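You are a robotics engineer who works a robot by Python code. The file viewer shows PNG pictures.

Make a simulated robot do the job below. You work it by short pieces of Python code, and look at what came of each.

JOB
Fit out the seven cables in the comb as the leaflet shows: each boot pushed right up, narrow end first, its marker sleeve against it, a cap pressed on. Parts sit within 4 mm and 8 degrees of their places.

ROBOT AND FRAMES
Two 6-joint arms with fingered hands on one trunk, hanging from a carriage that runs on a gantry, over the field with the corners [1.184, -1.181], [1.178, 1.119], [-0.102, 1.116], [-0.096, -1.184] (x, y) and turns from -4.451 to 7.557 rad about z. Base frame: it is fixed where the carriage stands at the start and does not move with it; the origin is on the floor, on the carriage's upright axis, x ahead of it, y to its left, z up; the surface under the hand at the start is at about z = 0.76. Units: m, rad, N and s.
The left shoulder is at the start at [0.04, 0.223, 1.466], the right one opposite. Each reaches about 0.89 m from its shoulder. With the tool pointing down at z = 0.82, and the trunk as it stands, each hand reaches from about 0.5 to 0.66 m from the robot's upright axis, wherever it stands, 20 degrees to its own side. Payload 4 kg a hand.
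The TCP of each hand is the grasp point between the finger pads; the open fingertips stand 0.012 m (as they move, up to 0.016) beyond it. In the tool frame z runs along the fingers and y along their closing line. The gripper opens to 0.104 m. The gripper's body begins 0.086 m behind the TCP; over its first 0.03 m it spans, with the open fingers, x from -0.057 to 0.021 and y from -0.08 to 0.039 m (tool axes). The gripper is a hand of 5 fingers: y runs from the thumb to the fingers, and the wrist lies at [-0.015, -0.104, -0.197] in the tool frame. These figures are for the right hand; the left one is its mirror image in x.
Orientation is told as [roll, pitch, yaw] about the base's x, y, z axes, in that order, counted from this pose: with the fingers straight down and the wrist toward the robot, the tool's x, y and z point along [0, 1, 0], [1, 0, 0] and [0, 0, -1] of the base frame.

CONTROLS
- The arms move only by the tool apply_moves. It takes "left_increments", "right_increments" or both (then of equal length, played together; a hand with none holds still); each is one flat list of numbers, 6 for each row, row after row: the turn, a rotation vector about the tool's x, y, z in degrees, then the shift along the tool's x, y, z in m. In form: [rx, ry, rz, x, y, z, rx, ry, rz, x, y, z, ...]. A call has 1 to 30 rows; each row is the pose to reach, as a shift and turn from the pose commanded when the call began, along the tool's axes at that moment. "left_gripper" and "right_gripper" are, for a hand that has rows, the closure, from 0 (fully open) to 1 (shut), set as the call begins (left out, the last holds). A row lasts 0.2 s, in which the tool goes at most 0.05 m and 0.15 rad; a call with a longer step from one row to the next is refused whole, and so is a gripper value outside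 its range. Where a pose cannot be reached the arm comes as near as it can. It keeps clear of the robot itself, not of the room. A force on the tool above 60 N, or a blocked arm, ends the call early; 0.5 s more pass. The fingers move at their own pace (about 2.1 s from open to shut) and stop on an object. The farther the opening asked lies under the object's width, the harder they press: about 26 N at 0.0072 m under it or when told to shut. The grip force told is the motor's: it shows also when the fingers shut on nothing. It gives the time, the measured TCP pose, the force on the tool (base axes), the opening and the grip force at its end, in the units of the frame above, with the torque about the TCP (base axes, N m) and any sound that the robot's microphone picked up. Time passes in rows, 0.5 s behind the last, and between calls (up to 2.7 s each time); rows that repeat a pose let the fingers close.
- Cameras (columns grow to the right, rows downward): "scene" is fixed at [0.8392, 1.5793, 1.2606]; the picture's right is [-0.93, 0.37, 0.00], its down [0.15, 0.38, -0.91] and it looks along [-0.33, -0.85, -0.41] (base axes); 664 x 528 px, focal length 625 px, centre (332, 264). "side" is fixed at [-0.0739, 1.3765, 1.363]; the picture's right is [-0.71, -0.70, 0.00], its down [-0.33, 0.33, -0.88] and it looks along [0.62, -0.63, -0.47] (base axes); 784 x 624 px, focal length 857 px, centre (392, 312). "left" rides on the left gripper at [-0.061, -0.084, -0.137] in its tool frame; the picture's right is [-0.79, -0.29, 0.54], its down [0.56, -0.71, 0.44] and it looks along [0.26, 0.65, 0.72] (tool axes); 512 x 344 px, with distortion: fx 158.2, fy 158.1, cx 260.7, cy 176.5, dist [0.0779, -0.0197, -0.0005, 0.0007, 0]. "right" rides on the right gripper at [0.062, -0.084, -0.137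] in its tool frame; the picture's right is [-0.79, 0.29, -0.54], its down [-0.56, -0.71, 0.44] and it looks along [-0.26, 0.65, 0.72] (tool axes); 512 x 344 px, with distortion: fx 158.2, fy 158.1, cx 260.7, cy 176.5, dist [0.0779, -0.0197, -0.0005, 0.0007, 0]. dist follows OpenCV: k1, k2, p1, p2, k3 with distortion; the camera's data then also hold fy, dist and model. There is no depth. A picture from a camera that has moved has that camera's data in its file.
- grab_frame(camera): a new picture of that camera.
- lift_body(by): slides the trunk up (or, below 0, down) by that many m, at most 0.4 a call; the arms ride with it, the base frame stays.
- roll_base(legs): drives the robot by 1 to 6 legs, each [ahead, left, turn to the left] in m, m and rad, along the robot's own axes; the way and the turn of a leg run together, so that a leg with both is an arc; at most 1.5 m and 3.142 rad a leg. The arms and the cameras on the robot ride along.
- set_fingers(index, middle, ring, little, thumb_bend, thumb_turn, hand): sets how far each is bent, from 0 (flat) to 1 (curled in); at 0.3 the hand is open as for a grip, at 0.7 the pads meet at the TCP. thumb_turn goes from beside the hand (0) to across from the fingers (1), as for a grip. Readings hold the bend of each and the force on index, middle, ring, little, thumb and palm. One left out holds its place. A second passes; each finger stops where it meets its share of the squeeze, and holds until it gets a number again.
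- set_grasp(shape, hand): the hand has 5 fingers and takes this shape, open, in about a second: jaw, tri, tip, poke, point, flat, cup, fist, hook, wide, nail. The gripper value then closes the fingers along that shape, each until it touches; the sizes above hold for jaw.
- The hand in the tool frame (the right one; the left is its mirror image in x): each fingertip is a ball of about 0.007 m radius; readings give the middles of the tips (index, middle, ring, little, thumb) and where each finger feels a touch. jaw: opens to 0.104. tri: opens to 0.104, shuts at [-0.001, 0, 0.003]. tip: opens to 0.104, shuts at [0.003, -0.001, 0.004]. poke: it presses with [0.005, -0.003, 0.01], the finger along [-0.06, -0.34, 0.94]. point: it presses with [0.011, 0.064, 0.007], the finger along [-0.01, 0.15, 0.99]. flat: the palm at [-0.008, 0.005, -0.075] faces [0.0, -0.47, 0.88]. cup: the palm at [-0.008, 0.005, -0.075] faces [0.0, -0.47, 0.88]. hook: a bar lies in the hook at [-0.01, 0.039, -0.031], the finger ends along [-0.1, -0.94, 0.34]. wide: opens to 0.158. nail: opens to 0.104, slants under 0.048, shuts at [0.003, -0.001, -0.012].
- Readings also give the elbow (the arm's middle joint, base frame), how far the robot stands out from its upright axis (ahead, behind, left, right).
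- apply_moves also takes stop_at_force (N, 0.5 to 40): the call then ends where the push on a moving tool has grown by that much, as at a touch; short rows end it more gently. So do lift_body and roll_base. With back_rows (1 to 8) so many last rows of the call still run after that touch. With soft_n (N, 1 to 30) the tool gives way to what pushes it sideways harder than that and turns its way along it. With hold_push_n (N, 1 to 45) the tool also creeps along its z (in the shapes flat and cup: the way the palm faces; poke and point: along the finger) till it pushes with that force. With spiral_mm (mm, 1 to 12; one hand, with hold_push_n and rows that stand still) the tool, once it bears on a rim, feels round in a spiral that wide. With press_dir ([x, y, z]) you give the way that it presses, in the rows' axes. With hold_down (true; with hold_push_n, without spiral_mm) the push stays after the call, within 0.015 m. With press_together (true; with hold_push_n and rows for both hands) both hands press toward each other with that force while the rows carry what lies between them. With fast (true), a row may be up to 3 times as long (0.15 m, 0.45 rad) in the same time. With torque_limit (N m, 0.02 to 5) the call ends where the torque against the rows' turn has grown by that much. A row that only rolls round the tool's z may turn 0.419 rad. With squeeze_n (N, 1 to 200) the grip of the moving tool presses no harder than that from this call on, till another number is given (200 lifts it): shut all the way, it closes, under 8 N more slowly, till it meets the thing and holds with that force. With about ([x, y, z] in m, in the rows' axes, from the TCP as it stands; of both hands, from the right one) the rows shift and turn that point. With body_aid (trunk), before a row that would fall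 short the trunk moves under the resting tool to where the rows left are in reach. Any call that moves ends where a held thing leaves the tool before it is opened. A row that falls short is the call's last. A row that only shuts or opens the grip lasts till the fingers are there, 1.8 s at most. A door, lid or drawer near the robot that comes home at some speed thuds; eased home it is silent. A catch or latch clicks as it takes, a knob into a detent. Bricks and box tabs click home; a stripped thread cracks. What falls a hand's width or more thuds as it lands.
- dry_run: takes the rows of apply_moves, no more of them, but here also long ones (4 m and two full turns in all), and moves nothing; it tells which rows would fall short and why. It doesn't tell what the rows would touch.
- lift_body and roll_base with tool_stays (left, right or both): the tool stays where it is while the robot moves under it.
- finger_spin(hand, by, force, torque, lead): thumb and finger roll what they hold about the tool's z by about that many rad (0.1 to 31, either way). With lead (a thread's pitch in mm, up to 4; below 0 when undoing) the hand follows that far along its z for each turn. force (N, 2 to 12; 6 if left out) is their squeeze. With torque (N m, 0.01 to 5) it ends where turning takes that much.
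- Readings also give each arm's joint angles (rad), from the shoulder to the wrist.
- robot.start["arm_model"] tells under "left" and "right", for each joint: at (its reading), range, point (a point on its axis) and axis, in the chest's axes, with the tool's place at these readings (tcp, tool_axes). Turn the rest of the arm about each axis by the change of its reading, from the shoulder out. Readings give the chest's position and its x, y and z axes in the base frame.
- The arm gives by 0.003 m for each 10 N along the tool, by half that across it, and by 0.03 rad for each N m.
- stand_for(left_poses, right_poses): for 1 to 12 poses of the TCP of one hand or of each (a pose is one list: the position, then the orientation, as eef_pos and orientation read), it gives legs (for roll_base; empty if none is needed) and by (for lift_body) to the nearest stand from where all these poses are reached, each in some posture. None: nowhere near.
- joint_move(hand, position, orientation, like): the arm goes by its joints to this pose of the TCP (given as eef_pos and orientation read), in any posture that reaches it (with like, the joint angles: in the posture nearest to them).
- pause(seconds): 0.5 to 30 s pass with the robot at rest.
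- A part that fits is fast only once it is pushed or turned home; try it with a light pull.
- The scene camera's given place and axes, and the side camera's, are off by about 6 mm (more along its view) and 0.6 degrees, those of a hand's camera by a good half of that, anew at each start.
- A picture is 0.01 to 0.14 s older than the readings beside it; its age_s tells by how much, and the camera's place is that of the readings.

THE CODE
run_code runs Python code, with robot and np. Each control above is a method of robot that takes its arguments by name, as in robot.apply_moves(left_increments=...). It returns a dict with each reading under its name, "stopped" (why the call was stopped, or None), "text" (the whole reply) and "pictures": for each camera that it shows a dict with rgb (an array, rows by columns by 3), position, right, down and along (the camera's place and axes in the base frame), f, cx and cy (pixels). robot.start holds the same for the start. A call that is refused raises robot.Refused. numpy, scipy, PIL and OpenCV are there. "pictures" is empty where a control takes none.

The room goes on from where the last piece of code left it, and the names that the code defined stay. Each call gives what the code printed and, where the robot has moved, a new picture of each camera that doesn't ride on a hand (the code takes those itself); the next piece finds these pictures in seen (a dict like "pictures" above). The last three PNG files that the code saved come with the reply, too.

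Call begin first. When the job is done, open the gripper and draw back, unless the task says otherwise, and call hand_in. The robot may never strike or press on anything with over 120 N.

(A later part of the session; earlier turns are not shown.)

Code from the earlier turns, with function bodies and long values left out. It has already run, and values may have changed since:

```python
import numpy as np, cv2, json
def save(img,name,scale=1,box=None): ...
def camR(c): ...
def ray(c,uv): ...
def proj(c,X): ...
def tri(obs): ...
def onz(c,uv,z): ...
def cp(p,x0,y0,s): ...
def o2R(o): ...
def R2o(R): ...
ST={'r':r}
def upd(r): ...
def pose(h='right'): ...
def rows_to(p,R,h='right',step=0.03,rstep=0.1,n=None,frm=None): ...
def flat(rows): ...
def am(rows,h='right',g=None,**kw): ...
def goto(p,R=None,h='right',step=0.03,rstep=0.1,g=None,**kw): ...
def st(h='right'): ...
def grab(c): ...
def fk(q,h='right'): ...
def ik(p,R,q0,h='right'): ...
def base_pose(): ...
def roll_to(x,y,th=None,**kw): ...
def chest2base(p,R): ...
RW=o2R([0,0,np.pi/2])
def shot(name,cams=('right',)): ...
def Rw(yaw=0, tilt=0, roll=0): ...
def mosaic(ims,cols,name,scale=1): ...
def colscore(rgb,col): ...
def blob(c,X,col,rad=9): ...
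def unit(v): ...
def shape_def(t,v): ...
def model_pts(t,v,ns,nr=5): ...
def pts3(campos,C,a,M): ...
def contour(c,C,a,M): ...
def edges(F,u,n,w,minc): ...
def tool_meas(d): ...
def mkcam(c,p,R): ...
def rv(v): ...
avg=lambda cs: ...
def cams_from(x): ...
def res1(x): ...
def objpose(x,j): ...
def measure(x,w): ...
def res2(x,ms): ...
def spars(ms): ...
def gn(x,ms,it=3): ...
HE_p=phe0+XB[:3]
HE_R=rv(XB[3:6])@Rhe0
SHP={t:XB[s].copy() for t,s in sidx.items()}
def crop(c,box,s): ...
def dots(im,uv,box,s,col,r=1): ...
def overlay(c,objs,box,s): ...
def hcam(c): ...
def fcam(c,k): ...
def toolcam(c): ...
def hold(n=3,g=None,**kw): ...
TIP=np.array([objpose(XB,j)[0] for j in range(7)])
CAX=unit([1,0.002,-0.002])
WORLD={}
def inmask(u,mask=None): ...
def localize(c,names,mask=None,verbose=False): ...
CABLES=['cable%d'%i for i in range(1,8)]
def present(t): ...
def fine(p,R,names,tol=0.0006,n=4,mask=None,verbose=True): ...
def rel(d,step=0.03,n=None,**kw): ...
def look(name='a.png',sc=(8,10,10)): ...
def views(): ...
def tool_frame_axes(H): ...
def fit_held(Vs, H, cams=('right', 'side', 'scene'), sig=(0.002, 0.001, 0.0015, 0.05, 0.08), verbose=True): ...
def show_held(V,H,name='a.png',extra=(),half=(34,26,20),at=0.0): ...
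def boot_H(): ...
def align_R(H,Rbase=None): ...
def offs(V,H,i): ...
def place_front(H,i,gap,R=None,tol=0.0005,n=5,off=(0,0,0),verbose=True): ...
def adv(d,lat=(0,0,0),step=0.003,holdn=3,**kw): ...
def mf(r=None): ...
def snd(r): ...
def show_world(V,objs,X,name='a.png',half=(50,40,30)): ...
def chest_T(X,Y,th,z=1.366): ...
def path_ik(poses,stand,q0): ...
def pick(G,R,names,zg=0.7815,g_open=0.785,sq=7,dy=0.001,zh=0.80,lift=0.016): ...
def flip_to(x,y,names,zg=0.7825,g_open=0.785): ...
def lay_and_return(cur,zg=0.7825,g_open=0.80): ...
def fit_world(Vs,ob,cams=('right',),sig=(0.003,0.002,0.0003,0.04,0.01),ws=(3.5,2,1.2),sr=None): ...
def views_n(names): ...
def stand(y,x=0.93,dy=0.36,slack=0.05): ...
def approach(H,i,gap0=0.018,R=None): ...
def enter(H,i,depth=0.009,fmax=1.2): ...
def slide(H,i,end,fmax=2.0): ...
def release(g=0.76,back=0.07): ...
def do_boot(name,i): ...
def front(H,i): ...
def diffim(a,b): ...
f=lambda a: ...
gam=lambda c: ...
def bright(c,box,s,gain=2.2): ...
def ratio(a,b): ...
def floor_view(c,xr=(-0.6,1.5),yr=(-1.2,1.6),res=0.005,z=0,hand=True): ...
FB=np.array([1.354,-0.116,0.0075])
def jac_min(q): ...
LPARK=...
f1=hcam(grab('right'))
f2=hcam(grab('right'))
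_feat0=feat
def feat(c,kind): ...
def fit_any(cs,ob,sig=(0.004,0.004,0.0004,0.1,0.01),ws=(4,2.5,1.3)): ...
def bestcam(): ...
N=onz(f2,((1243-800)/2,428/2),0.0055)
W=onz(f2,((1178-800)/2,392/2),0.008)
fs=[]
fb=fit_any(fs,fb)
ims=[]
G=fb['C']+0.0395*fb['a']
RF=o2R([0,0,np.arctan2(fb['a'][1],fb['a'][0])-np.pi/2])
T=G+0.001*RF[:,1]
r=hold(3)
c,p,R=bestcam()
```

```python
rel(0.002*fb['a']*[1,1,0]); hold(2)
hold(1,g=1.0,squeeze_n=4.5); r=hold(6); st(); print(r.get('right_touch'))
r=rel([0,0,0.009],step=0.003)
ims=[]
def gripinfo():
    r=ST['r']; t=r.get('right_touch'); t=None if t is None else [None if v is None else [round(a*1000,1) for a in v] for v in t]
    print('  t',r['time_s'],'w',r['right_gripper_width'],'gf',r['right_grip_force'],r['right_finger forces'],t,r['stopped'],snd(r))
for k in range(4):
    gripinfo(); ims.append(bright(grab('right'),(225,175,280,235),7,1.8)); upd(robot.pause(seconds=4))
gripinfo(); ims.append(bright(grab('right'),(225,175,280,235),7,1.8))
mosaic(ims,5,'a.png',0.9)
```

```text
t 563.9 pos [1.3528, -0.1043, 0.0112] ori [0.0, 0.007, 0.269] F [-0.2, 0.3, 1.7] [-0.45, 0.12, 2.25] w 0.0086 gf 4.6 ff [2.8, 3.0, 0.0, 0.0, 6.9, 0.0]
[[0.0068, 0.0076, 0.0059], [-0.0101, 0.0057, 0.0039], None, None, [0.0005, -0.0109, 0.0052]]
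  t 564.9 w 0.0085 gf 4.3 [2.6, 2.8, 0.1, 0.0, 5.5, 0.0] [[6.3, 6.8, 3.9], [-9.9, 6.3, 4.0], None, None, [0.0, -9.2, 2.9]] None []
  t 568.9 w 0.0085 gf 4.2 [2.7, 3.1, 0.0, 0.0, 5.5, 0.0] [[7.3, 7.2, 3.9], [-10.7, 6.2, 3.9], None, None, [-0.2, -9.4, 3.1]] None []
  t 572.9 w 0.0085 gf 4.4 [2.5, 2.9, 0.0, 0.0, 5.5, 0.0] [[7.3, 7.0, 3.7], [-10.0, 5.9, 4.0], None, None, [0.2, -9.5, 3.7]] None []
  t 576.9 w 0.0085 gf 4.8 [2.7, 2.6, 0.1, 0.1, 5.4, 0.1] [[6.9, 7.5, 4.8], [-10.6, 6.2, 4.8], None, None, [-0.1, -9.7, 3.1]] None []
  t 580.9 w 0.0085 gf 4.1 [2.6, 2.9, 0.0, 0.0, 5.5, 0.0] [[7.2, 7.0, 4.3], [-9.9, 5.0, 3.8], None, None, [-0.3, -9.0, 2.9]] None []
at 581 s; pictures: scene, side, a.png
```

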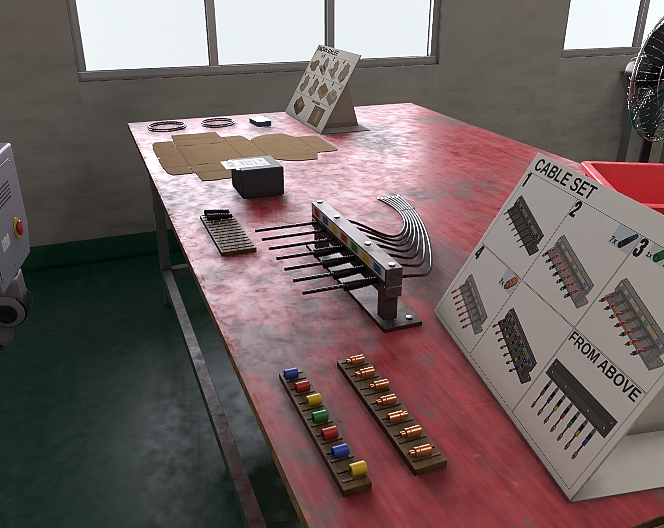

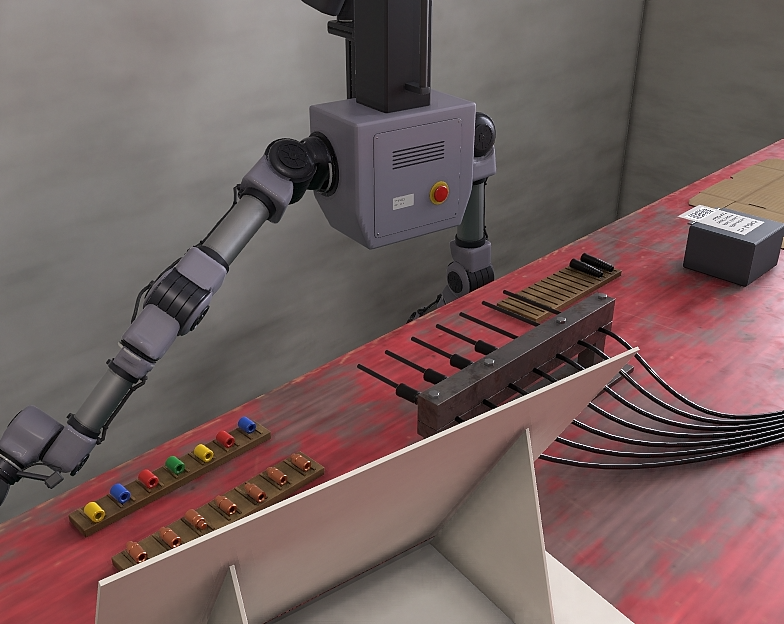

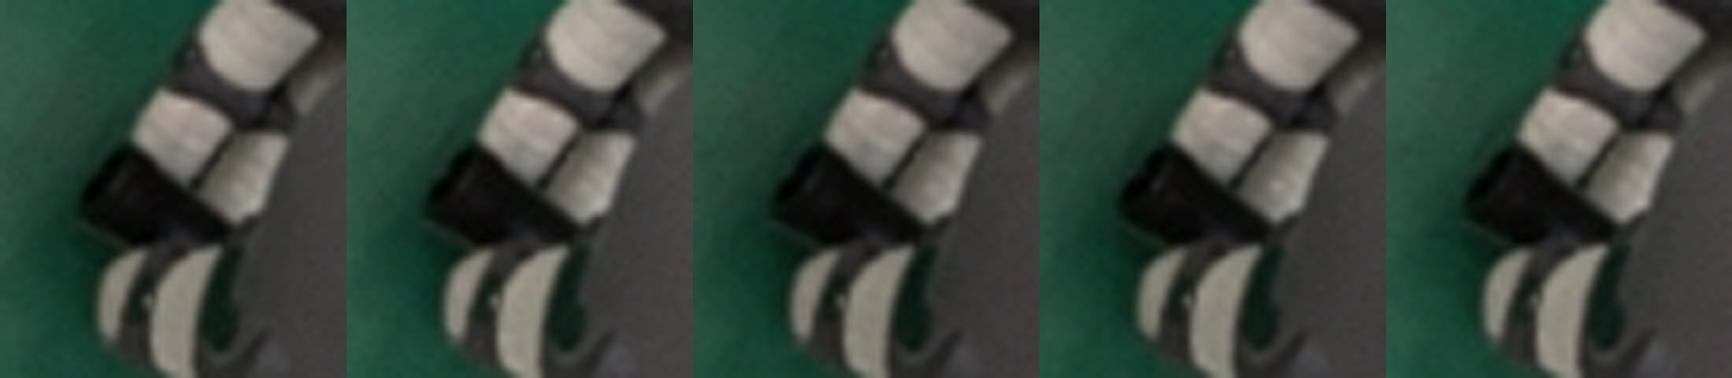

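```python
class Lost(Exception): pass
def upd(r):
    if 'right_eef_pos' in r: ST['r']=r
    if snd(r): print('  SOUND',snd(r))
    if r.get('stopped') and 'left the tool' in r['stopped']:
        print(r['stopped']); raise Lost(r['stopped'])
    return r
ims=[]
def gi(): gripinfo(); ims.append(bright(grab('right'),(225,175,280,235),6,1.5))
p,R=pose()
goto([p[0]-0.02,p[1],0.04],R,step=0.007); gi()
goto([p[0]-0.06,p[1],0.18],R,step=0.012); gi(); print(ST['r']['right_joint angles'])
upd(robot.lift_body(by=0.39)); gi()
upd(robot.lift_body(by=0.36)); gi(); st(); st('left'); print(ST['r']['chest position'])
mosaic(ims,5,'a.png')
```

```text
t 582.2 w 0.0085 gf 4.5 [2.7, 2.9, 0.0, 0.1, 5.5, 0.1] [[7.8, 6.4, 3.7], [-9.4, 6.5, 3.1], None, None, [0.4, -9.2, 2.8]] None []
  t 585.4 w 0.0086 gf 4.5 [2.4, 3.1, 0.0, 0.1, 5.6, 0.0] [[7.3, 6.8, 4.1], [-10.8, 6.5, 4.0], None, None, [-1.0, -9.2, 2.5]] None []
[-0.607, 0.103, 0.0, 1.843, 0.497, -0.677, -0.667]
  t 590.7 w 0.0086 gf 4.3 [2.5, 2.9, 0.1, 0.1, 5.4, 0.0] [[6.5, 6.9, 3.5], [-9.4, 5.8, 3.8], None, None, [-0.1, -9.1, 3.6]] None []
  t 595.8 w 0.0089 gf 4.7 [2.5, 2.3, 0.0, 0.1, 5.0, 0.0] [[7.0, 6.7, 4.2], [-10.6, 6.1, 4.2], None, None, [0.4, -9.3, 3.1]] None []
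t 595.8 pos [1.2927, -0.105, 0.9292] ori [0.006, -0.001, 0.269] F [0.5, 0.3, -0.2]  w 0.0089 gf 4.7 ff [2.5, 2.3, 0.0, 0.1, 5.0, 0.0]
t 595.8 pos [1.1001, 1.1621, 1.1886] ori [1.718, 1.014, 0.679] F [1.2, 0.2, -0.6]  w 0.1038 gf 0.1 ff [0.0, 0.0, 0.0, 0.1, 0.0, 0.0]
[1.1079, 0.1825, 1.5781]
at 596 s; pictures: scene, side, a.png
```

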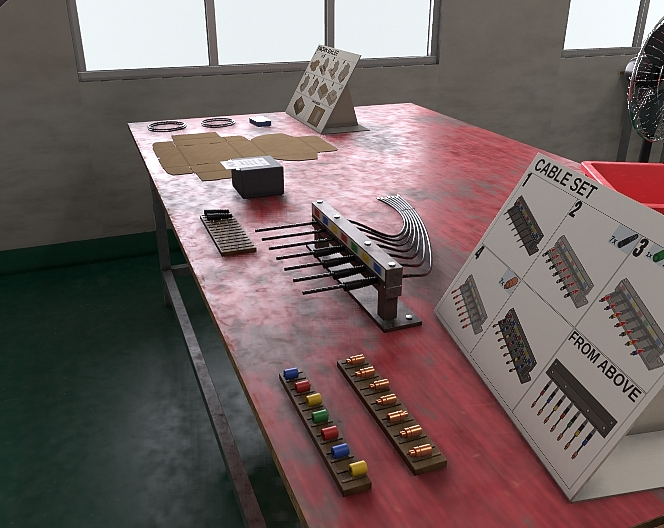

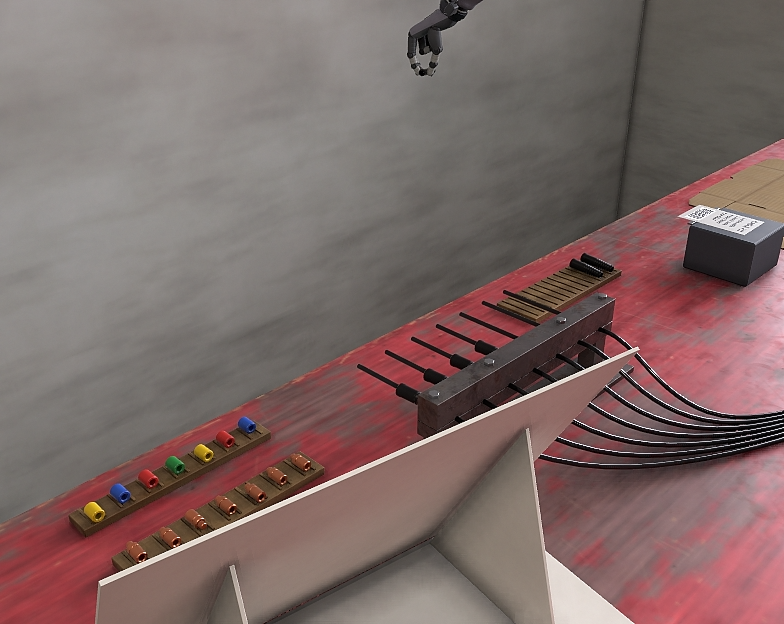

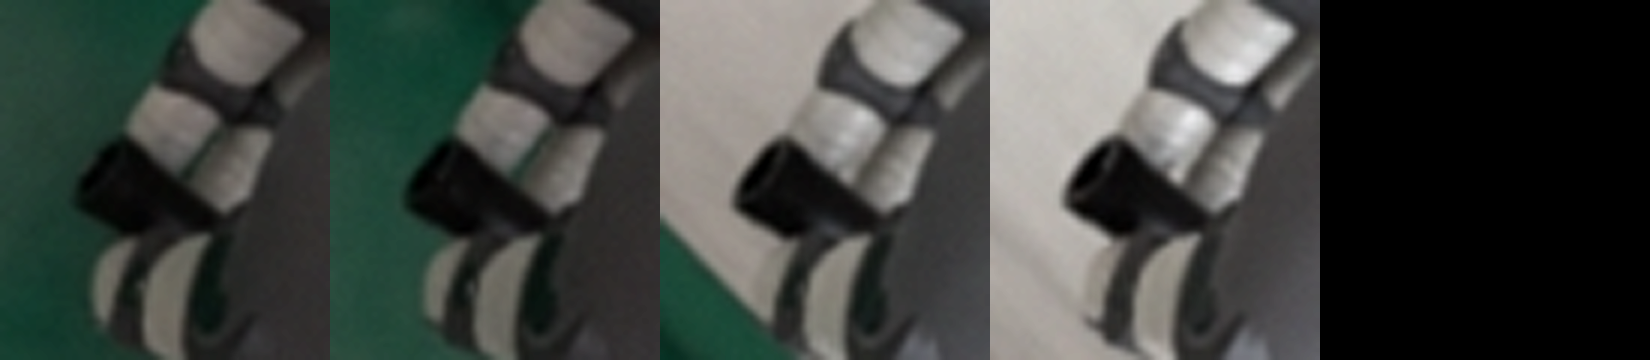

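```python
ims=[]
roll_to(0.32,0.76); gi(); st()
upd(robot.lift_body(by=-0.04))
T=[0.6015,0.3975,0.885]
print(robot.dry_run(right_increments=flat(rows_to(T,Rw(180),n=6)))['text'][:200])
goto(T,Rw(180),step=0.01,rstep=0.065); gi(); st(); print(ST['r']['right_joint angles'],ST['r']['right_elbow'])
upd(robot.lift_body(by=-0.08)); gi(); st(); st('left')
mosaic(ims,5,'a.png')
```

```text
t 600.9 w 0.0089 gf 4.6 [2.6, 2.4, 0.0, 0.0, 5.0, 0.0] [[7.7, 7.2, 3.6], [-10.1, 6.5, 5.2], None, None, [0.2, -8.7, 3.1]] None []
t 600.9 pos [0.5151, 0.4693, 0.9297] ori [0.004, 0.001, 0.276] F [0.1, 0.1, -0.5]  w 0.0089 gf 4.6 ff [2.6, 2.4, 0.0, 0.0, 5.0, 0.0]
every row is in reach
right fingertips at the last pose, as now bent (base frame): [[0.609, 0.386, 0.881], [0.592, 0.386, 0.881], [0.575, 0.403, 0.949], [0.559, 0.406, 0.954], [0.602, 0.413, 0.882]]
  t 608.4 w 0.0091 gf 5.0 [2.6, 2.6, 0.1, 0.0, 5.2, 0.1] [[6.7, 7.1, 3.9], [-9.8, 6.7, 4.2], None, None, [-0.2, -9.5, 3.2]] None []
t 608.4 pos [0.6016, 0.3984, 0.8852] ori [0.003, -0.004, -1.566] F [-0.5, -0.3, 0.2]  w 0.0091 gf 5.0 ff [2.6, 2.6, 0.1, 0.0, 5.2, 0.1]
[-0.182, -0.147, 0.0, 1.328, -0.871, -1.155, 1.733] [0.3065, 0.5856, 1.1994]
  t 609.9 w 0.0091 gf 4.4 [2.6, 2.6, 0.0, 0.1, 5.2, 0.0] [[7.6, 7.4, 3.6], [-9.8, 6.6, 3.9], None, None, [-0.4, -9.0, 3.3]] None []
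t 609.9 pos [0.603, 0.3985, 0.8068] ori [0.003, -0.004, -1.566] F [-0.1, -0.5, -0.5]  w 0.0091 gf 4.4 ff [2.6, 2.6, 0.0, 0.1, 5.2, 0.0]
t 609.9 pos [0.3135, 1.735, 1.0676] ori [1.714, 1.013, 0.685] F [0.1, 0.7, 0.5]  w 0.1038 gf 0.1 ff [0.1, 0.0, 0.1, 0.0, 0.0, 0.0]
at 610 s; pictures: scene, side, a.png
```

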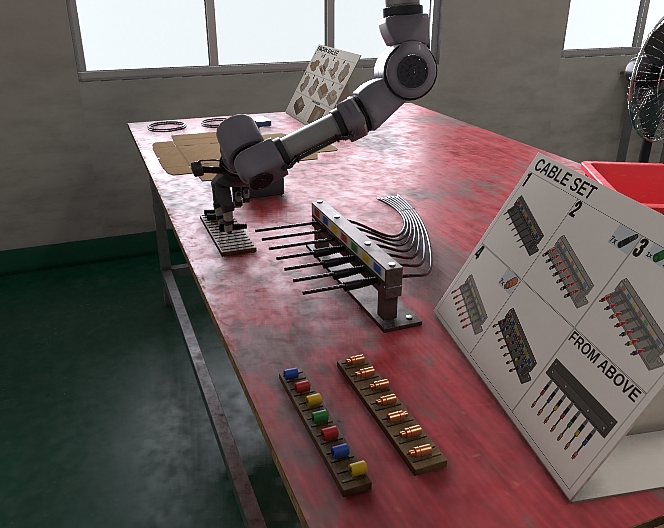

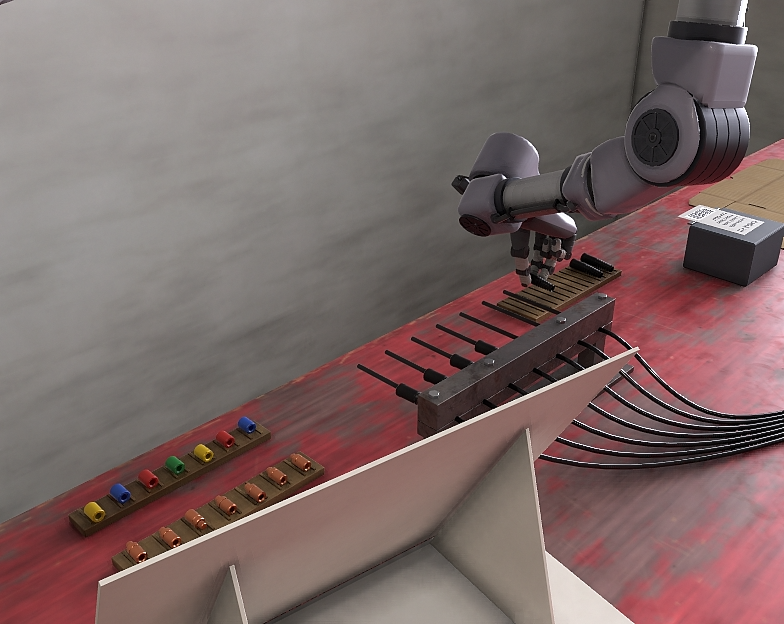

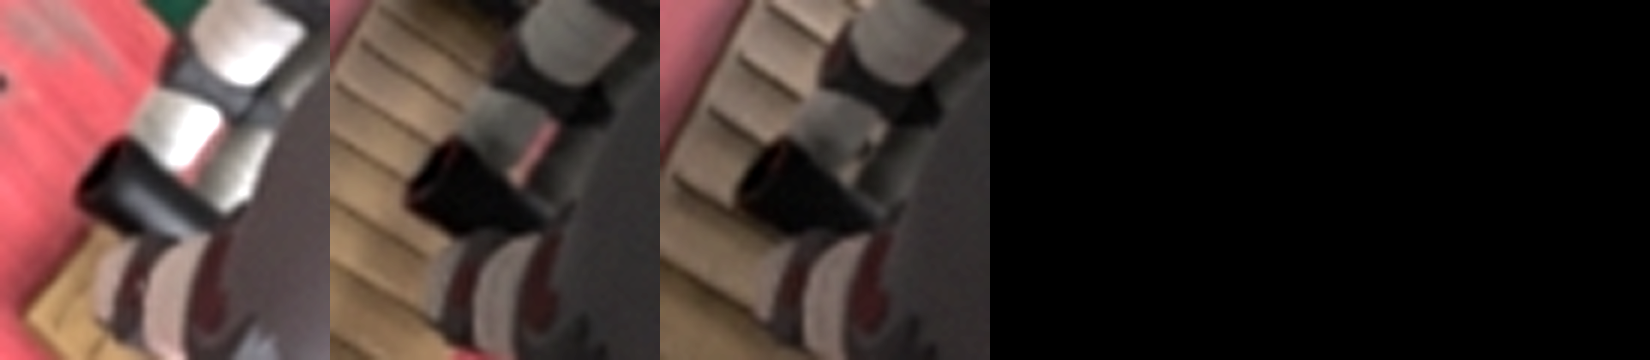

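```python
c,p,R=bestcam(); d=np.array([0.6015,0.3975,0.7822])-p; print(d)
r=rel(d,step=0.003,stop_at_force=2.5); hold(3); print(bestcam()[1],mf())
hold(6,g=0.80); rel([0,0,0.02],step=0.004); p,_=pose()
goto([p[0],p[1],0.90],Rw(180),step=0.02)
upd(robot.lift_body(by=0.08))
goto([0.66,0.45,1.10],o2R([0,0,0]))
roll_to(0.55,0.2)
pb,Rb=chest2base(LPARK[0],LPARK[1]); r=upd(robot.joint_move(hand='left',position=list(pb),orientation=list(R2o(Rb)),like=LPARK[2])); st('left'); print(r['left_joint angles'],r['stands out'])
r=upd(robot.roll_base(legs=[[0,0,-1.5],[0,0,float(-(np.pi-1.5)-base_pose()[1])]])); print(r['robot x, y, heading'],r['stopped'])
roll_to(0.92,0.03); 
upd(robot.lift_body(by=float(1.366-ST['r']['chest position'][2]))); st()
goto([0.62,0.40,0.90],RW); goto([0.65,0.399,0.83],RW); hold(3)
V=views_n(present('boot')+CABLES)
ob=dict(WORLD['boot7']); ob.pop('gone'); ob['C']=np.array([0.5615,0.398,0.7757]); ob=fit_world([V],ob); WORLD['boot6']=ob
show_world(V,[('boot',ob['C'],ob['a'],ob['v'])],ob['C']+0.027*ob['a'])
```

```text
[-0.0009 -0.0008 -0.0239]
  STOPPED: stopped in row 8 (right hand): the force on the tool changed by as much as was asked; the commanded pose now lies on the row's line, as far along as the tool got
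[0.6014 0.3967 0.7819] [-0.01  0.12  0.13]
t 627.9 pos [1.1999, 0.4572, 1.3485] ori [0.399, -0.721, -0.378] F [0.8, -0.2, 0.4]  w 0.1039 gf 0.1 ff [0.1, 0.0, 0.0, 0.0, 0.0, 0.1]
[-0.871, 2.314, 0.0, 2.002, -0.471, -1.089, 2.438] [0.65, 0.094, 0.554, 0.365]
[0.5497, 0.2017, -3.14] None
t 641.0 pos [0.5914, 0.3363, 0.8093] ori [-0.003, 0.002, 1.744] F [1.0, 0.3, -0.5]  w 0.0214 gf 0.0 ff [0.1, 0.1, 0.0, 0.1, 0.0, 0.1]
  fit [0.5614 0.3974 0.7757] [ 0.9979 -0.0201  0.0617] n 25 med 0.31
at 644 s; pictures: scene, side, a.png
```

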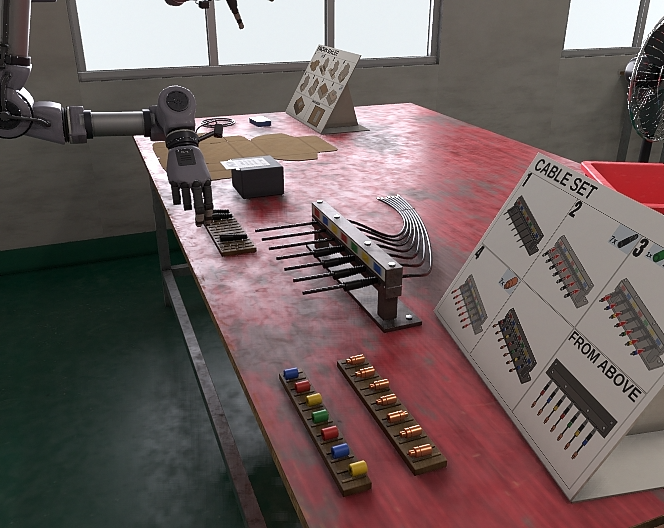

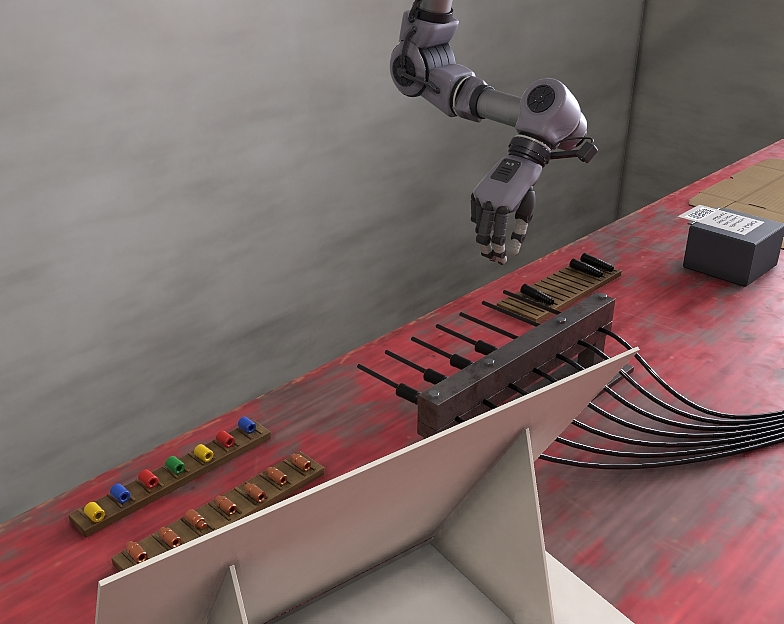

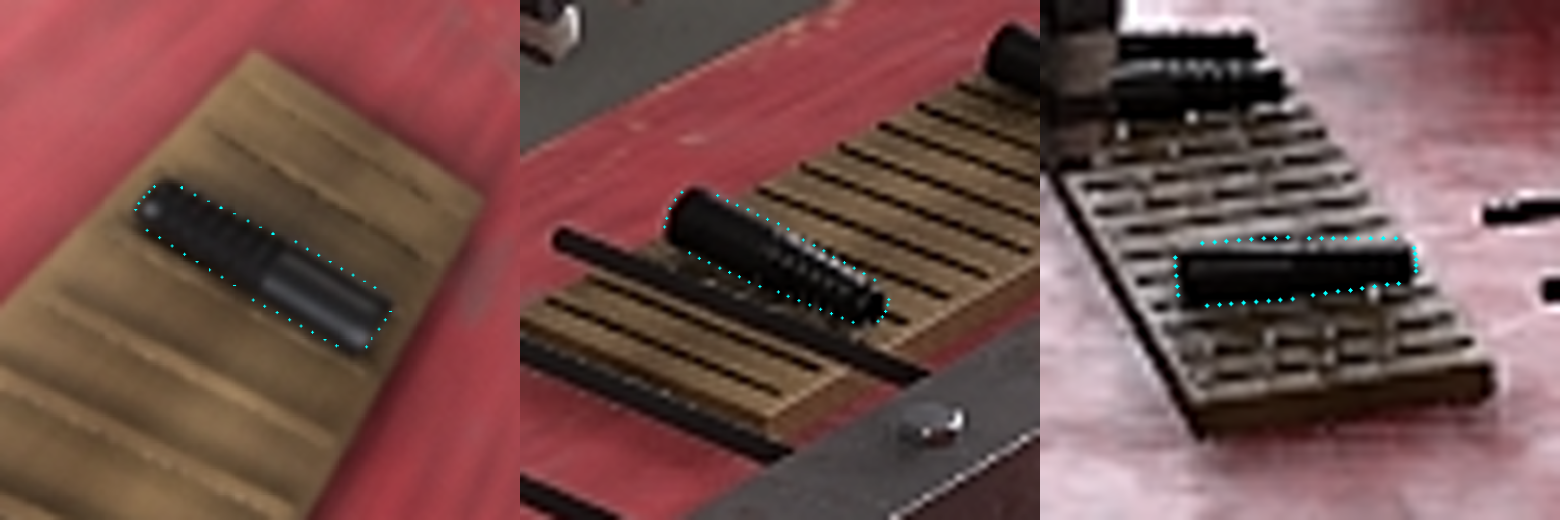

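```python
def pick(G,R,names,zg=0.7812,g_open=0.785,sq=4.5,dy=0.001,zh=0.80,lift=0.016,watch=2.0,wmin=0.005):
    side=R@np.array([0,1,0.]); T=np.array([G[0],G[1],0])+dy*side*[1,1,0]
    goto([T[0],T[1],max(pose()[0][2],0.84)],R,g=g_open)
    goto([T[0],T[1],zh],R,step=0.02); hold(3)
    cur=fine([T[0],T[1],zh],R,names,tol=0.0007,n=3,verbose=False)
    d=np.array([T[0],T[1],zg])-cur[0]; print('  hover err',(d[:2]*1000).round(1))
    r=rel([0.5*d[0],0.5*d[1],d[2]],step=0.003,stop_at_force=3.0); r=hold(3)
    cur=localize(grab('right'),names); print('  down',cur[0],mf(),r['right_finger forces'])
    for k in range(2):
        if cur[0][2]>zg+0.0005 and cur[0][2]<zg+0.003 and mf()[2]<1.2:
            rel([0,0,-min(0.0012,cur[0][2]-zg)]); r=hold(3); cur=localize(grab('right'),names); print('  down',cur[0],mf(),r['right_finger forces'])
    if cur[0][2]>zg+0.0015 or max(r['right_finger forces'])>3: print('  NOT DOWN'); return False
    hold(1,g=1.0,squeeze_n=sq); r=hold(6)
    r=rel([0,0,0.005],step=0.0025); gripinfo()
    if watch: r=upd(robot.pause(seconds=watch)); gripinfo()
    r=rel([0,0,lift-0.005],step=0.004)
    return r['right_gripper_width']>wmin and r['right_finger forces'][4]>1
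def approach(H,i,gap0=0.018,R=None,zc=0.865):
    R=RW if R is None else R
    p,_=pose(); goto([p[0],p[1],zc],R,step=0.01)
    stand(TIP[i-1][1])
    T=TIP[i-1]+gap0*CAX-R@H['C']
    goto([T[0],T[1],zc],R,step=0.015); goto(T,R,step=0.01); hold(3); gripinfo()
    V1=views(); H1=fit_held([V1],H)
    place_front(H1,i,0.005,R=align_R(H1,R),verbose=False,n=3); V2=views(); H2=fit_held([V1,V2],H)
    g,l,an=offs(V2,H2,i); print('  gap',round(g*1000,1),l*1000,an)
    if np.abs(l).max()>0.00045 or np.abs(an).max()>1.5:
        place_front(H2,i,0.004,R=align_R(H2,R),verbose=False,n=5,tol=0.00045); V2=views(); H2=fit_held([V1,V2],H)
        g,l,an=offs(V2,H2,i); print('  gap',round(g*1000,1),l*1000,an)
    return H2,V2
print(do_boot('boot6',3))
```

```text
hover err [ 0.4 -0.5]
  down [0.5998 0.3984 0.7821] [0.08 1.17 2.45] [0.5, 0.3, 0.1, 0.0, 1.5, 0.0]
  t 655.2 w 0.0061 gf 3.7 [3.0, 2.7, 0.1, 0.0, 5.7, 0.1] [[6.7, 7.5, 5.6], [-10.5, 7.1, 5.5], None, None, [-0.6, -8.6, 4.0]] None []
  t 657.2 w 0.0078 gf 4.6 [3.6, 2.1, 0.0, 0.1, 5.8, 0.1] [[6.7, 6.0, 4.9], [-10.3, 5.0, 4.6], None, None, [-0.1, -8.8, 4.0]] None []
  t 664.9 w 0.0078 gf 4.3 [3.7, 2.2, 0.1, 0.1, 5.8, 0.0] [[7.5, 5.9, 4.8], [-10.5, 6.2, 5.6], None, None, [-0.1, -9.6, 2.8]] None []
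  held C [37.4512 -0.9229  7.6095] a [-0.9972 -0.0111 -0.0737] grip [ 0.0554 -1.3387  4.8472] n [('right', 19), ('side', 14), ('scene', 13)] med 0.36 sd [ 0.2951  0.5558  0.795  20.6396 28.7039]
  held C [37.5499 -0.9732  7.5315] a [-0.9971 -0.0139 -0.0747] grip [ 0.1584 -1.496   4.7285] n [('right', 19), ('side', 14), ('scene', 13), ('right', 19), ('side', 16), ('scene', 13)] med 0.48 sd [ 0.22    0.445   0.5985 16.6374 21.9561]
  gap 4.9 [ 0.0001 -0.1521 -0.0777] [ 0.0002 -0.0999  0.0267]
  in 1.1 [ 0.2 -0.1] [ 0.17  0.19 -0.17]
  in -1.2 [ 0.  -0.1] [-0.17  0.04  0.16]
  in -4.6 [0.3 0.7] [-0.16  0.3  -0.01]
  in -7.7 [ 0.1 -0.2] [-0.14 -0.14 -0.05]
  in -11.0 [ 0.2 -0.1] [-0.28 -0.03 -0.16]
  slide -35.6 [0.9 0.3] [-0.23  0.03 -0.19]
  slide -60.4 [ 0.  -0.2] [ 0.14 -0.14 -0.22]
  slide -86.2 [-0.2  0.2] [-0.13 -0.12 -0.38]
  slide -109.8 [0.1 0.2] [0.1  0.07 0.11]
  slide -121.2 [0.3 1.3] [-0.14 -0.36 -0.16]
  end -121.5 [-0.   0.5] [-0.03  0.18 -0.25] []
  end -122.6 [0.3 0.3] [ 0.1   0.05 -0.05] []
  end -123.5 [-0.3  0.6] [ 1.41 -0.21 -0.14] []
  end -124.1 [-0.1 -0.1] [ 3.19 -0.02  0.27] []
True
at 691 s; pictures: scene, side, a.png, b.png
```

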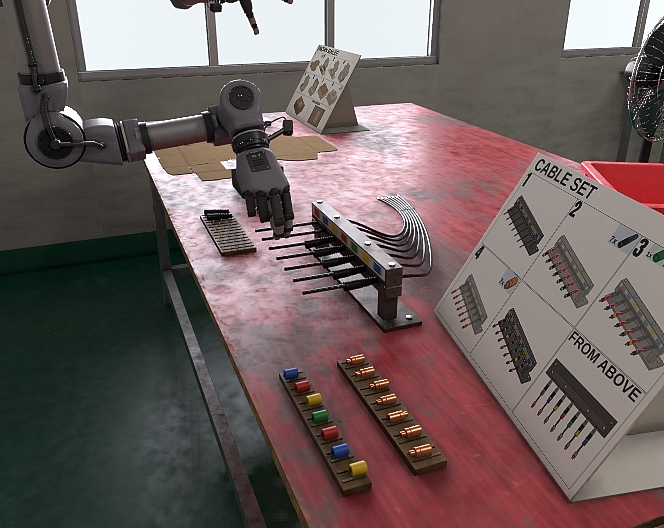

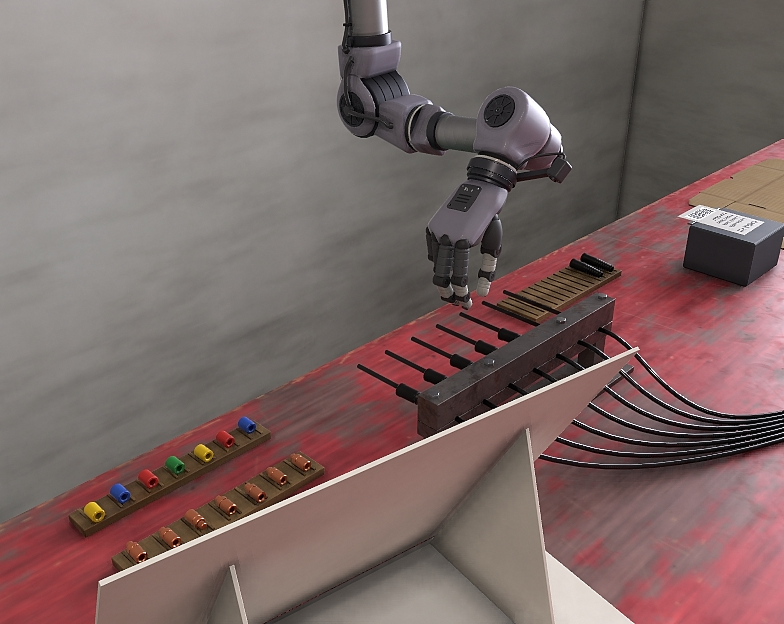

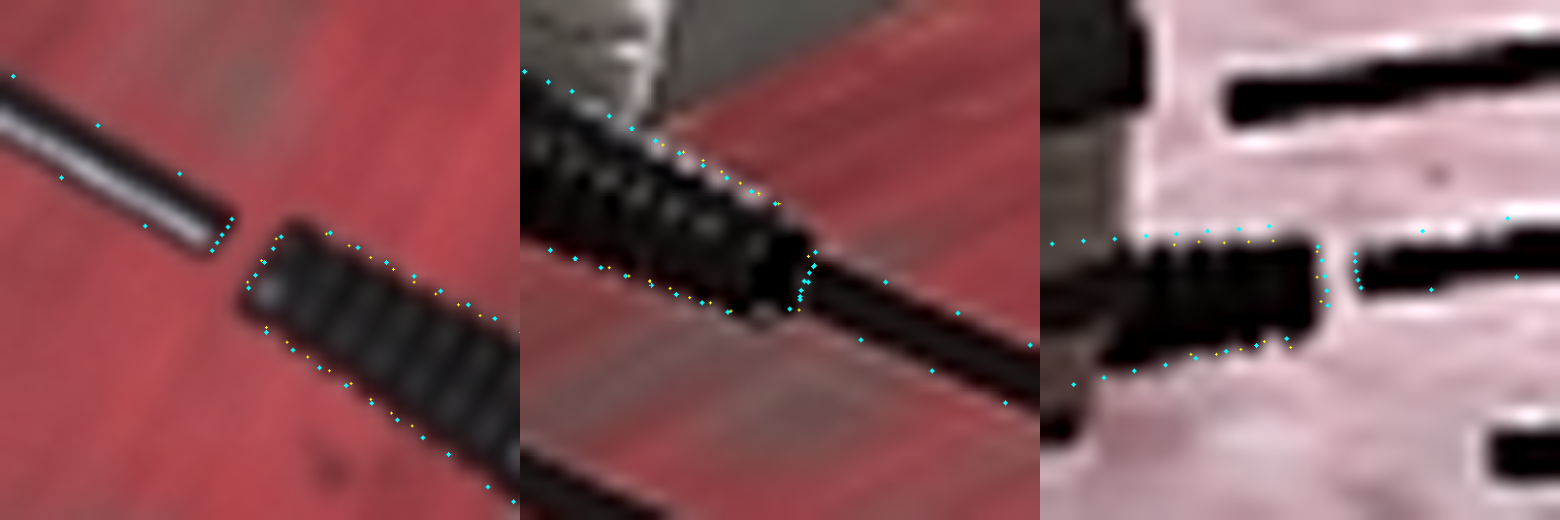

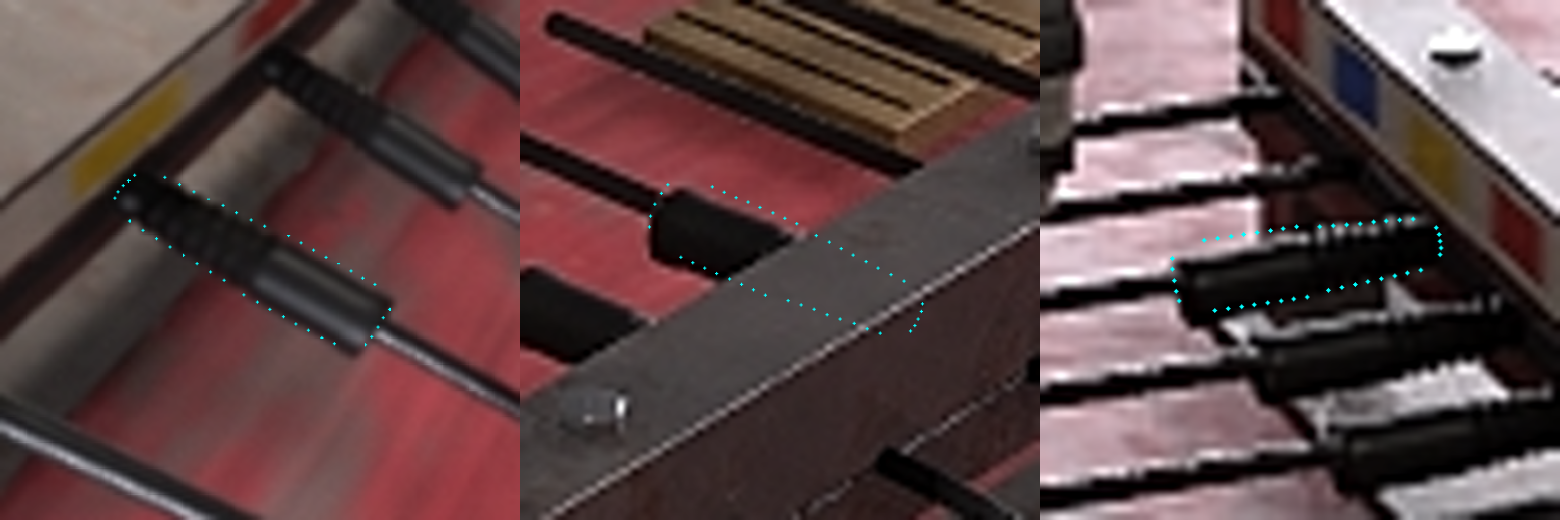

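```python
p,_=pose(); goto([p[0],p[1],0.88],RW); stand(0.26); goto([0.65,0.27,0.88],RW); goto([0.65,0.27,0.83],RW); hold(3)
V=views_n(CABLES+present('boot'))
for n in ('boot1','boot2'): WORLD[n]=fit_world([V],WORLD[n])
print(do_boot('boot2',2))
```

```text
fit [0.5621 0.2317 0.7758] [0.9964 0.0614 0.0589] n 23 med 0.48
  fit [0.5618 0.2647 0.7767] [0.9988 0.0342 0.0341] n 30 med 0.3
  hover err [ 0.7 -0.2]
  STOPPED: stopped in row 7 (right hand): the force on the tool changed by as much as was asked; the commanded pose now lies on the row's line, as far along as the tool got
  down [0.6    0.2683 0.7826] [-0.08  1.68  1.22] [0.0, 0.0, 0.1, 0.0, 2.1, 0.0]
  t 709.8 w 0.0109 gf 4.4 [2.6, 2.1, 0.0, 0.1, 4.8, 0.0] [[6.5, 7.5, 5.2], [-10.5, 7.2, 4.4], None, None, [-1.1, -9.0, 3.4]] None []
  t 711.8 w 0.0109 gf 4.8 [2.8, 2.0, 0.0, 0.0, 4.8, 0.0] [[6.7, 7.1, 5.5], [-9.6, 7.2, 4.3], None, None, [-0.7, -9.0, 2.9]] None []
  t 720.1 w 0.0086 gf 4.8 [2.6, 1.9, 0.1, 0.1, 4.6, 0.0] [[5.9, 5.7, 5.1], [-10.1, 6.1, 3.8], None, None, [-0.8, -9.8, 3.7]] None []
  held C [37.1811 -1.2385  7.5518] a [-0.9975 -0.0002 -0.0703] grip [-0.2263 -1.2474  4.9169] n [('right', 19), ('side', 13), ('scene', 10)] med 0.56 sd [ 0.3298  0.5731  0.8268 21.4449 29.6595]
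  held C [37.3971 -0.7253  7.347 ] a [-0.9984 -0.017  -0.0543] grip [-0.0422 -1.3616  5.3098] n [('right', 19), ('side', 13), ('scene', 10), ('right', 19), ('side', 17), ('scene', 13)] med 0.47 sd [ 0.2319  0.4641  0.6164 17.5145 22.4798]
  gap 4.8 [0.     0.0996 0.107 ] [-0.0161 -1.1202 -0.815 ]
  in 1.7 [ 0.4 -0.2] [-0.26  0.08  0.03]
  in -1.8 [ 0.6 -0.2] [ 0.02 -0.1  -0.2 ]
  in -3.9 [ 0.4 -0.1] [-0.2   0.19 -0.05]
  in -7.5 [ 0.3 -0.2] [-0.09 -0.02  0.09]
  in -10.1 [ 0.2 -0.1] [ 0.26 -0.01  0.21]
  slide -35.1 [0.3 0.1] [-0.2  -0.23  0.12]
  slide -59.6 [0.1 0.4] [-0.04 -0.02 -0.29]
  slide -84.7 [ 0.1 -0.8] [ 0.07  0.05 -0.39]
  slide -109.3 [-0.9  0.4] [ 0.6   0.51 -0.55]
  slide -120.4 [0.5 0.2] [ 0.1   0.2  -0.17]
  end -121.7 [0.1 0.7] [ 0.25  0.75 -0.37] []
  end -123.0 [0.4 1. ] [ 0.31  0.45 -0.2 ] []
  end -123.6 [0.1 0.5] [ 1.95  0.45 -0.25] []
True
at 745 s; pictures: scene, side, a.png, b.png
```

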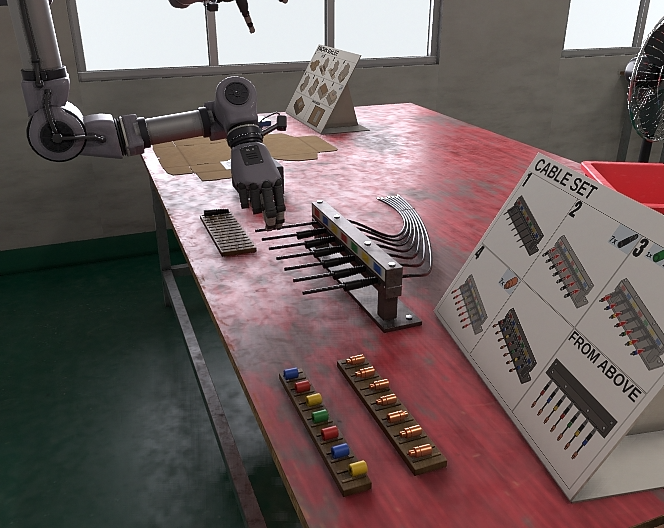

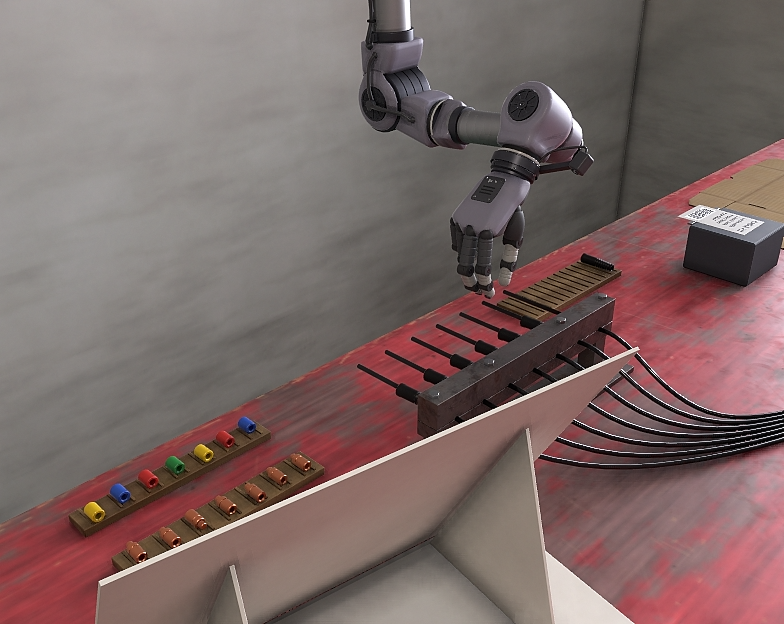

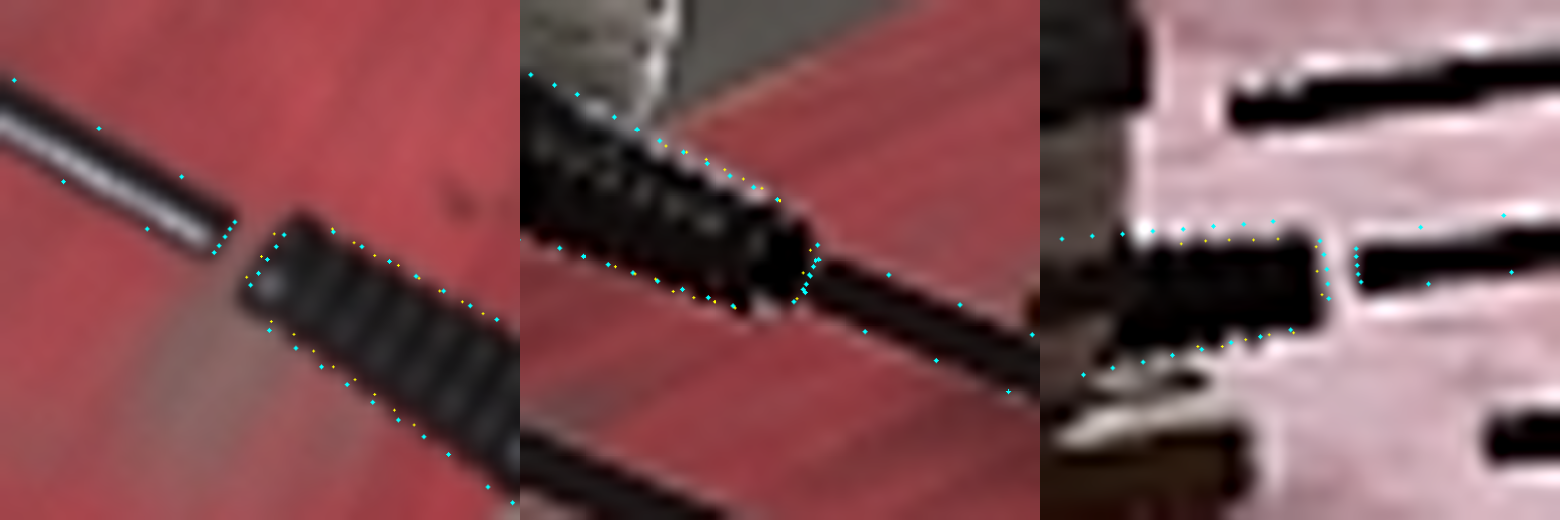

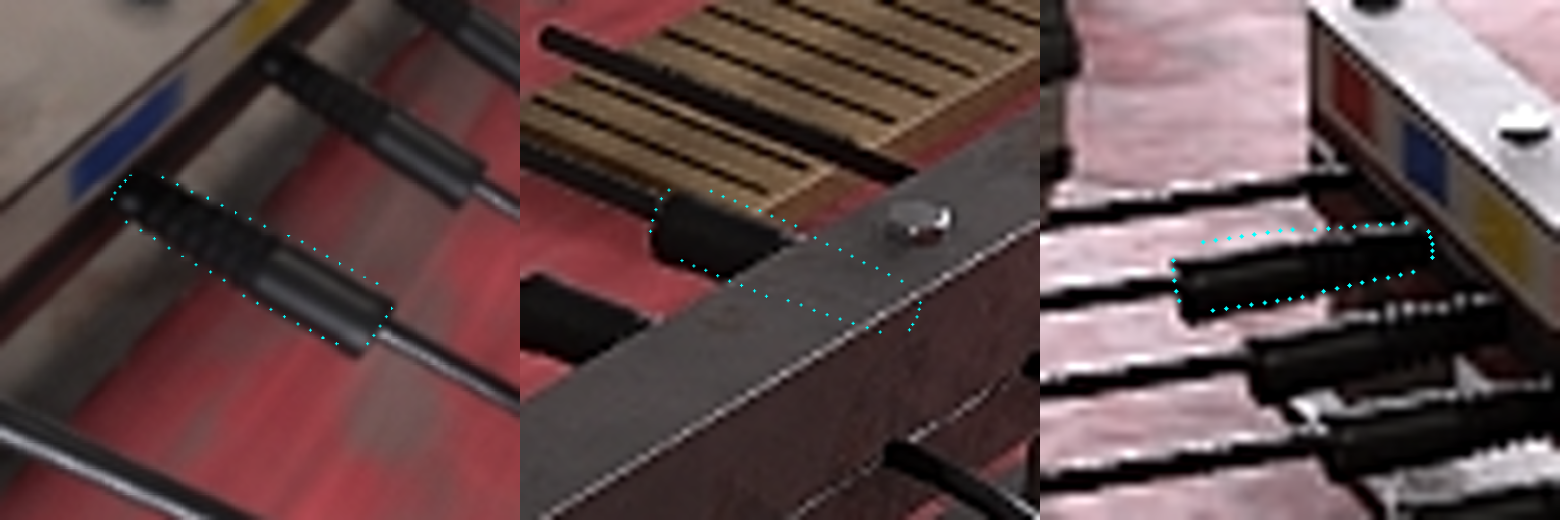

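```python
p,_=pose(); goto([p[0],p[1],0.88],RW); stand(0.235); goto([0.65,0.245,0.88],RW); goto([0.65,0.245,0.83],RW); hold(3)
V=views_n(CABLES)
WORLD['boot1']=fit_world([V],WORLD['boot1'])
print(do_boot('boot1',1))
```

```text
localize: too few edges
  fit [0.5624 0.2319 0.7758] [0.9978 0.031  0.0579] n 29 med 0.49
  hover err [ 0.3 -0.7]
  STOPPED: stopped in row 7 (right hand): the force on the tool changed by as much as was asked; the commanded pose now lies on the row's line, as far along as the tool got
  down [0.6003 0.2347 0.7821] [ 0.16 -0.24  0.51] [0.0, 0.1, 0.0, 0.1, 0.0, 0.0]
  down [0.6002 0.2349 0.7817] [0.39 0.31 2.24] [0.0, 1.7, 0.1, 0.0, 0.0, 0.1]
  t 763.8 w 0.0081 gf 4.2 [2.3, 3.0, 0.0, 0.1, 5.4, 0.1] [[7.9, 7.1, 4.8], [-10.0, 7.4, 3.4], None, None, [-1.1, -8.2, 5.5]] None []
  t 765.8 w 0.0081 gf 4.3 [2.2, 3.2, 0.0, 0.0, 5.5, 0.0] [[7.0, 7.3, 6.0], [-10.3, 7.1, 3.9], None, None, [-0.3, -8.0, 4.8]] None []
  t 774.0 w 0.0081 gf 4.4 [2.3, 3.0, 0.0, 0.1, 5.5, 0.2] [[6.9, 7.1, 4.9], [-10.1, 7.2, 4.1], None, None, [-1.8, -7.9, 5.2]] None []
  held C [36.8676  0.2499  6.8449] a [-0.9982 -0.0224 -0.0552] grip [-0.5658 -0.5912  4.7752] n [('right', 19), ('side', 13), ('scene', 13)] med 0.54 sd [ 0.3041  0.5761  0.819  21.297  29.2668]
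  held C [36.7761  0.2195  6.5934] a [-0.9989 -0.0243 -0.0404] grip [-0.6822 -0.6906  5.0781] n [('right', 19), ('side', 13), ('scene', 13), ('right', 19), ('side', 17), ('scene', 13)] med 0.58 sd [ 0.225   0.4627  0.6107 17.3763 22.2352]
  gap 5.6 [-0.0009  0.4228 -0.0518] [-0.0065 -0.2135 -0.7565]
  in 2.5 [0.2 0.1] [-0.14  0.01 -0.39]
  in -0.4 [ 0.8 -0.3] [-0.28  0.04  0.13]
  in -3.5 [ 0.2 -0.1] [ 0.17  0.18 -0.05]
  in -6.3 [-0.3 -0.2] [-0.19 -0.3   0.03]
  in -10.0 [ 0.2 -0.7] [-0.11  0.09 -0.28]
  slide -33.9 [ 0.4 -0.4] [-0.06 -0.21 -0.36]
  slide -59.4 [-0.3  0.5] [ 0.06  0.04 -0.42]
  slide -84.7 [-0.5 -0.5] [ 0.02 -0.22 -0.02]
  localize: too few edges
  slide -109.5 [-0.2  0.2] [-0.08 -0.03 -0.32]
  localize: too few edges
  slide -120.3 [-0.4  0.3] [-0.32  0.14 -0.16]
  localize: too few edges
  end -121.5 [1.  0.3] [ 0.17  0.25 -0.12] []
  localize: too few edges
  end -122.4 [-0.1  0.8] [ 0.1  -0.09  0.38] []
  localize: too few edges
  end -123.9 [ 0.5 -0.4] [ 0.67 -0.02  0.1 ] []
  localize: too few edges
  end -124.1 [ 0.3 -0.5] [ 2.86  0.67 -0.06] []
True
at 800 s; pictures: scene, side, a.png, b.png
```

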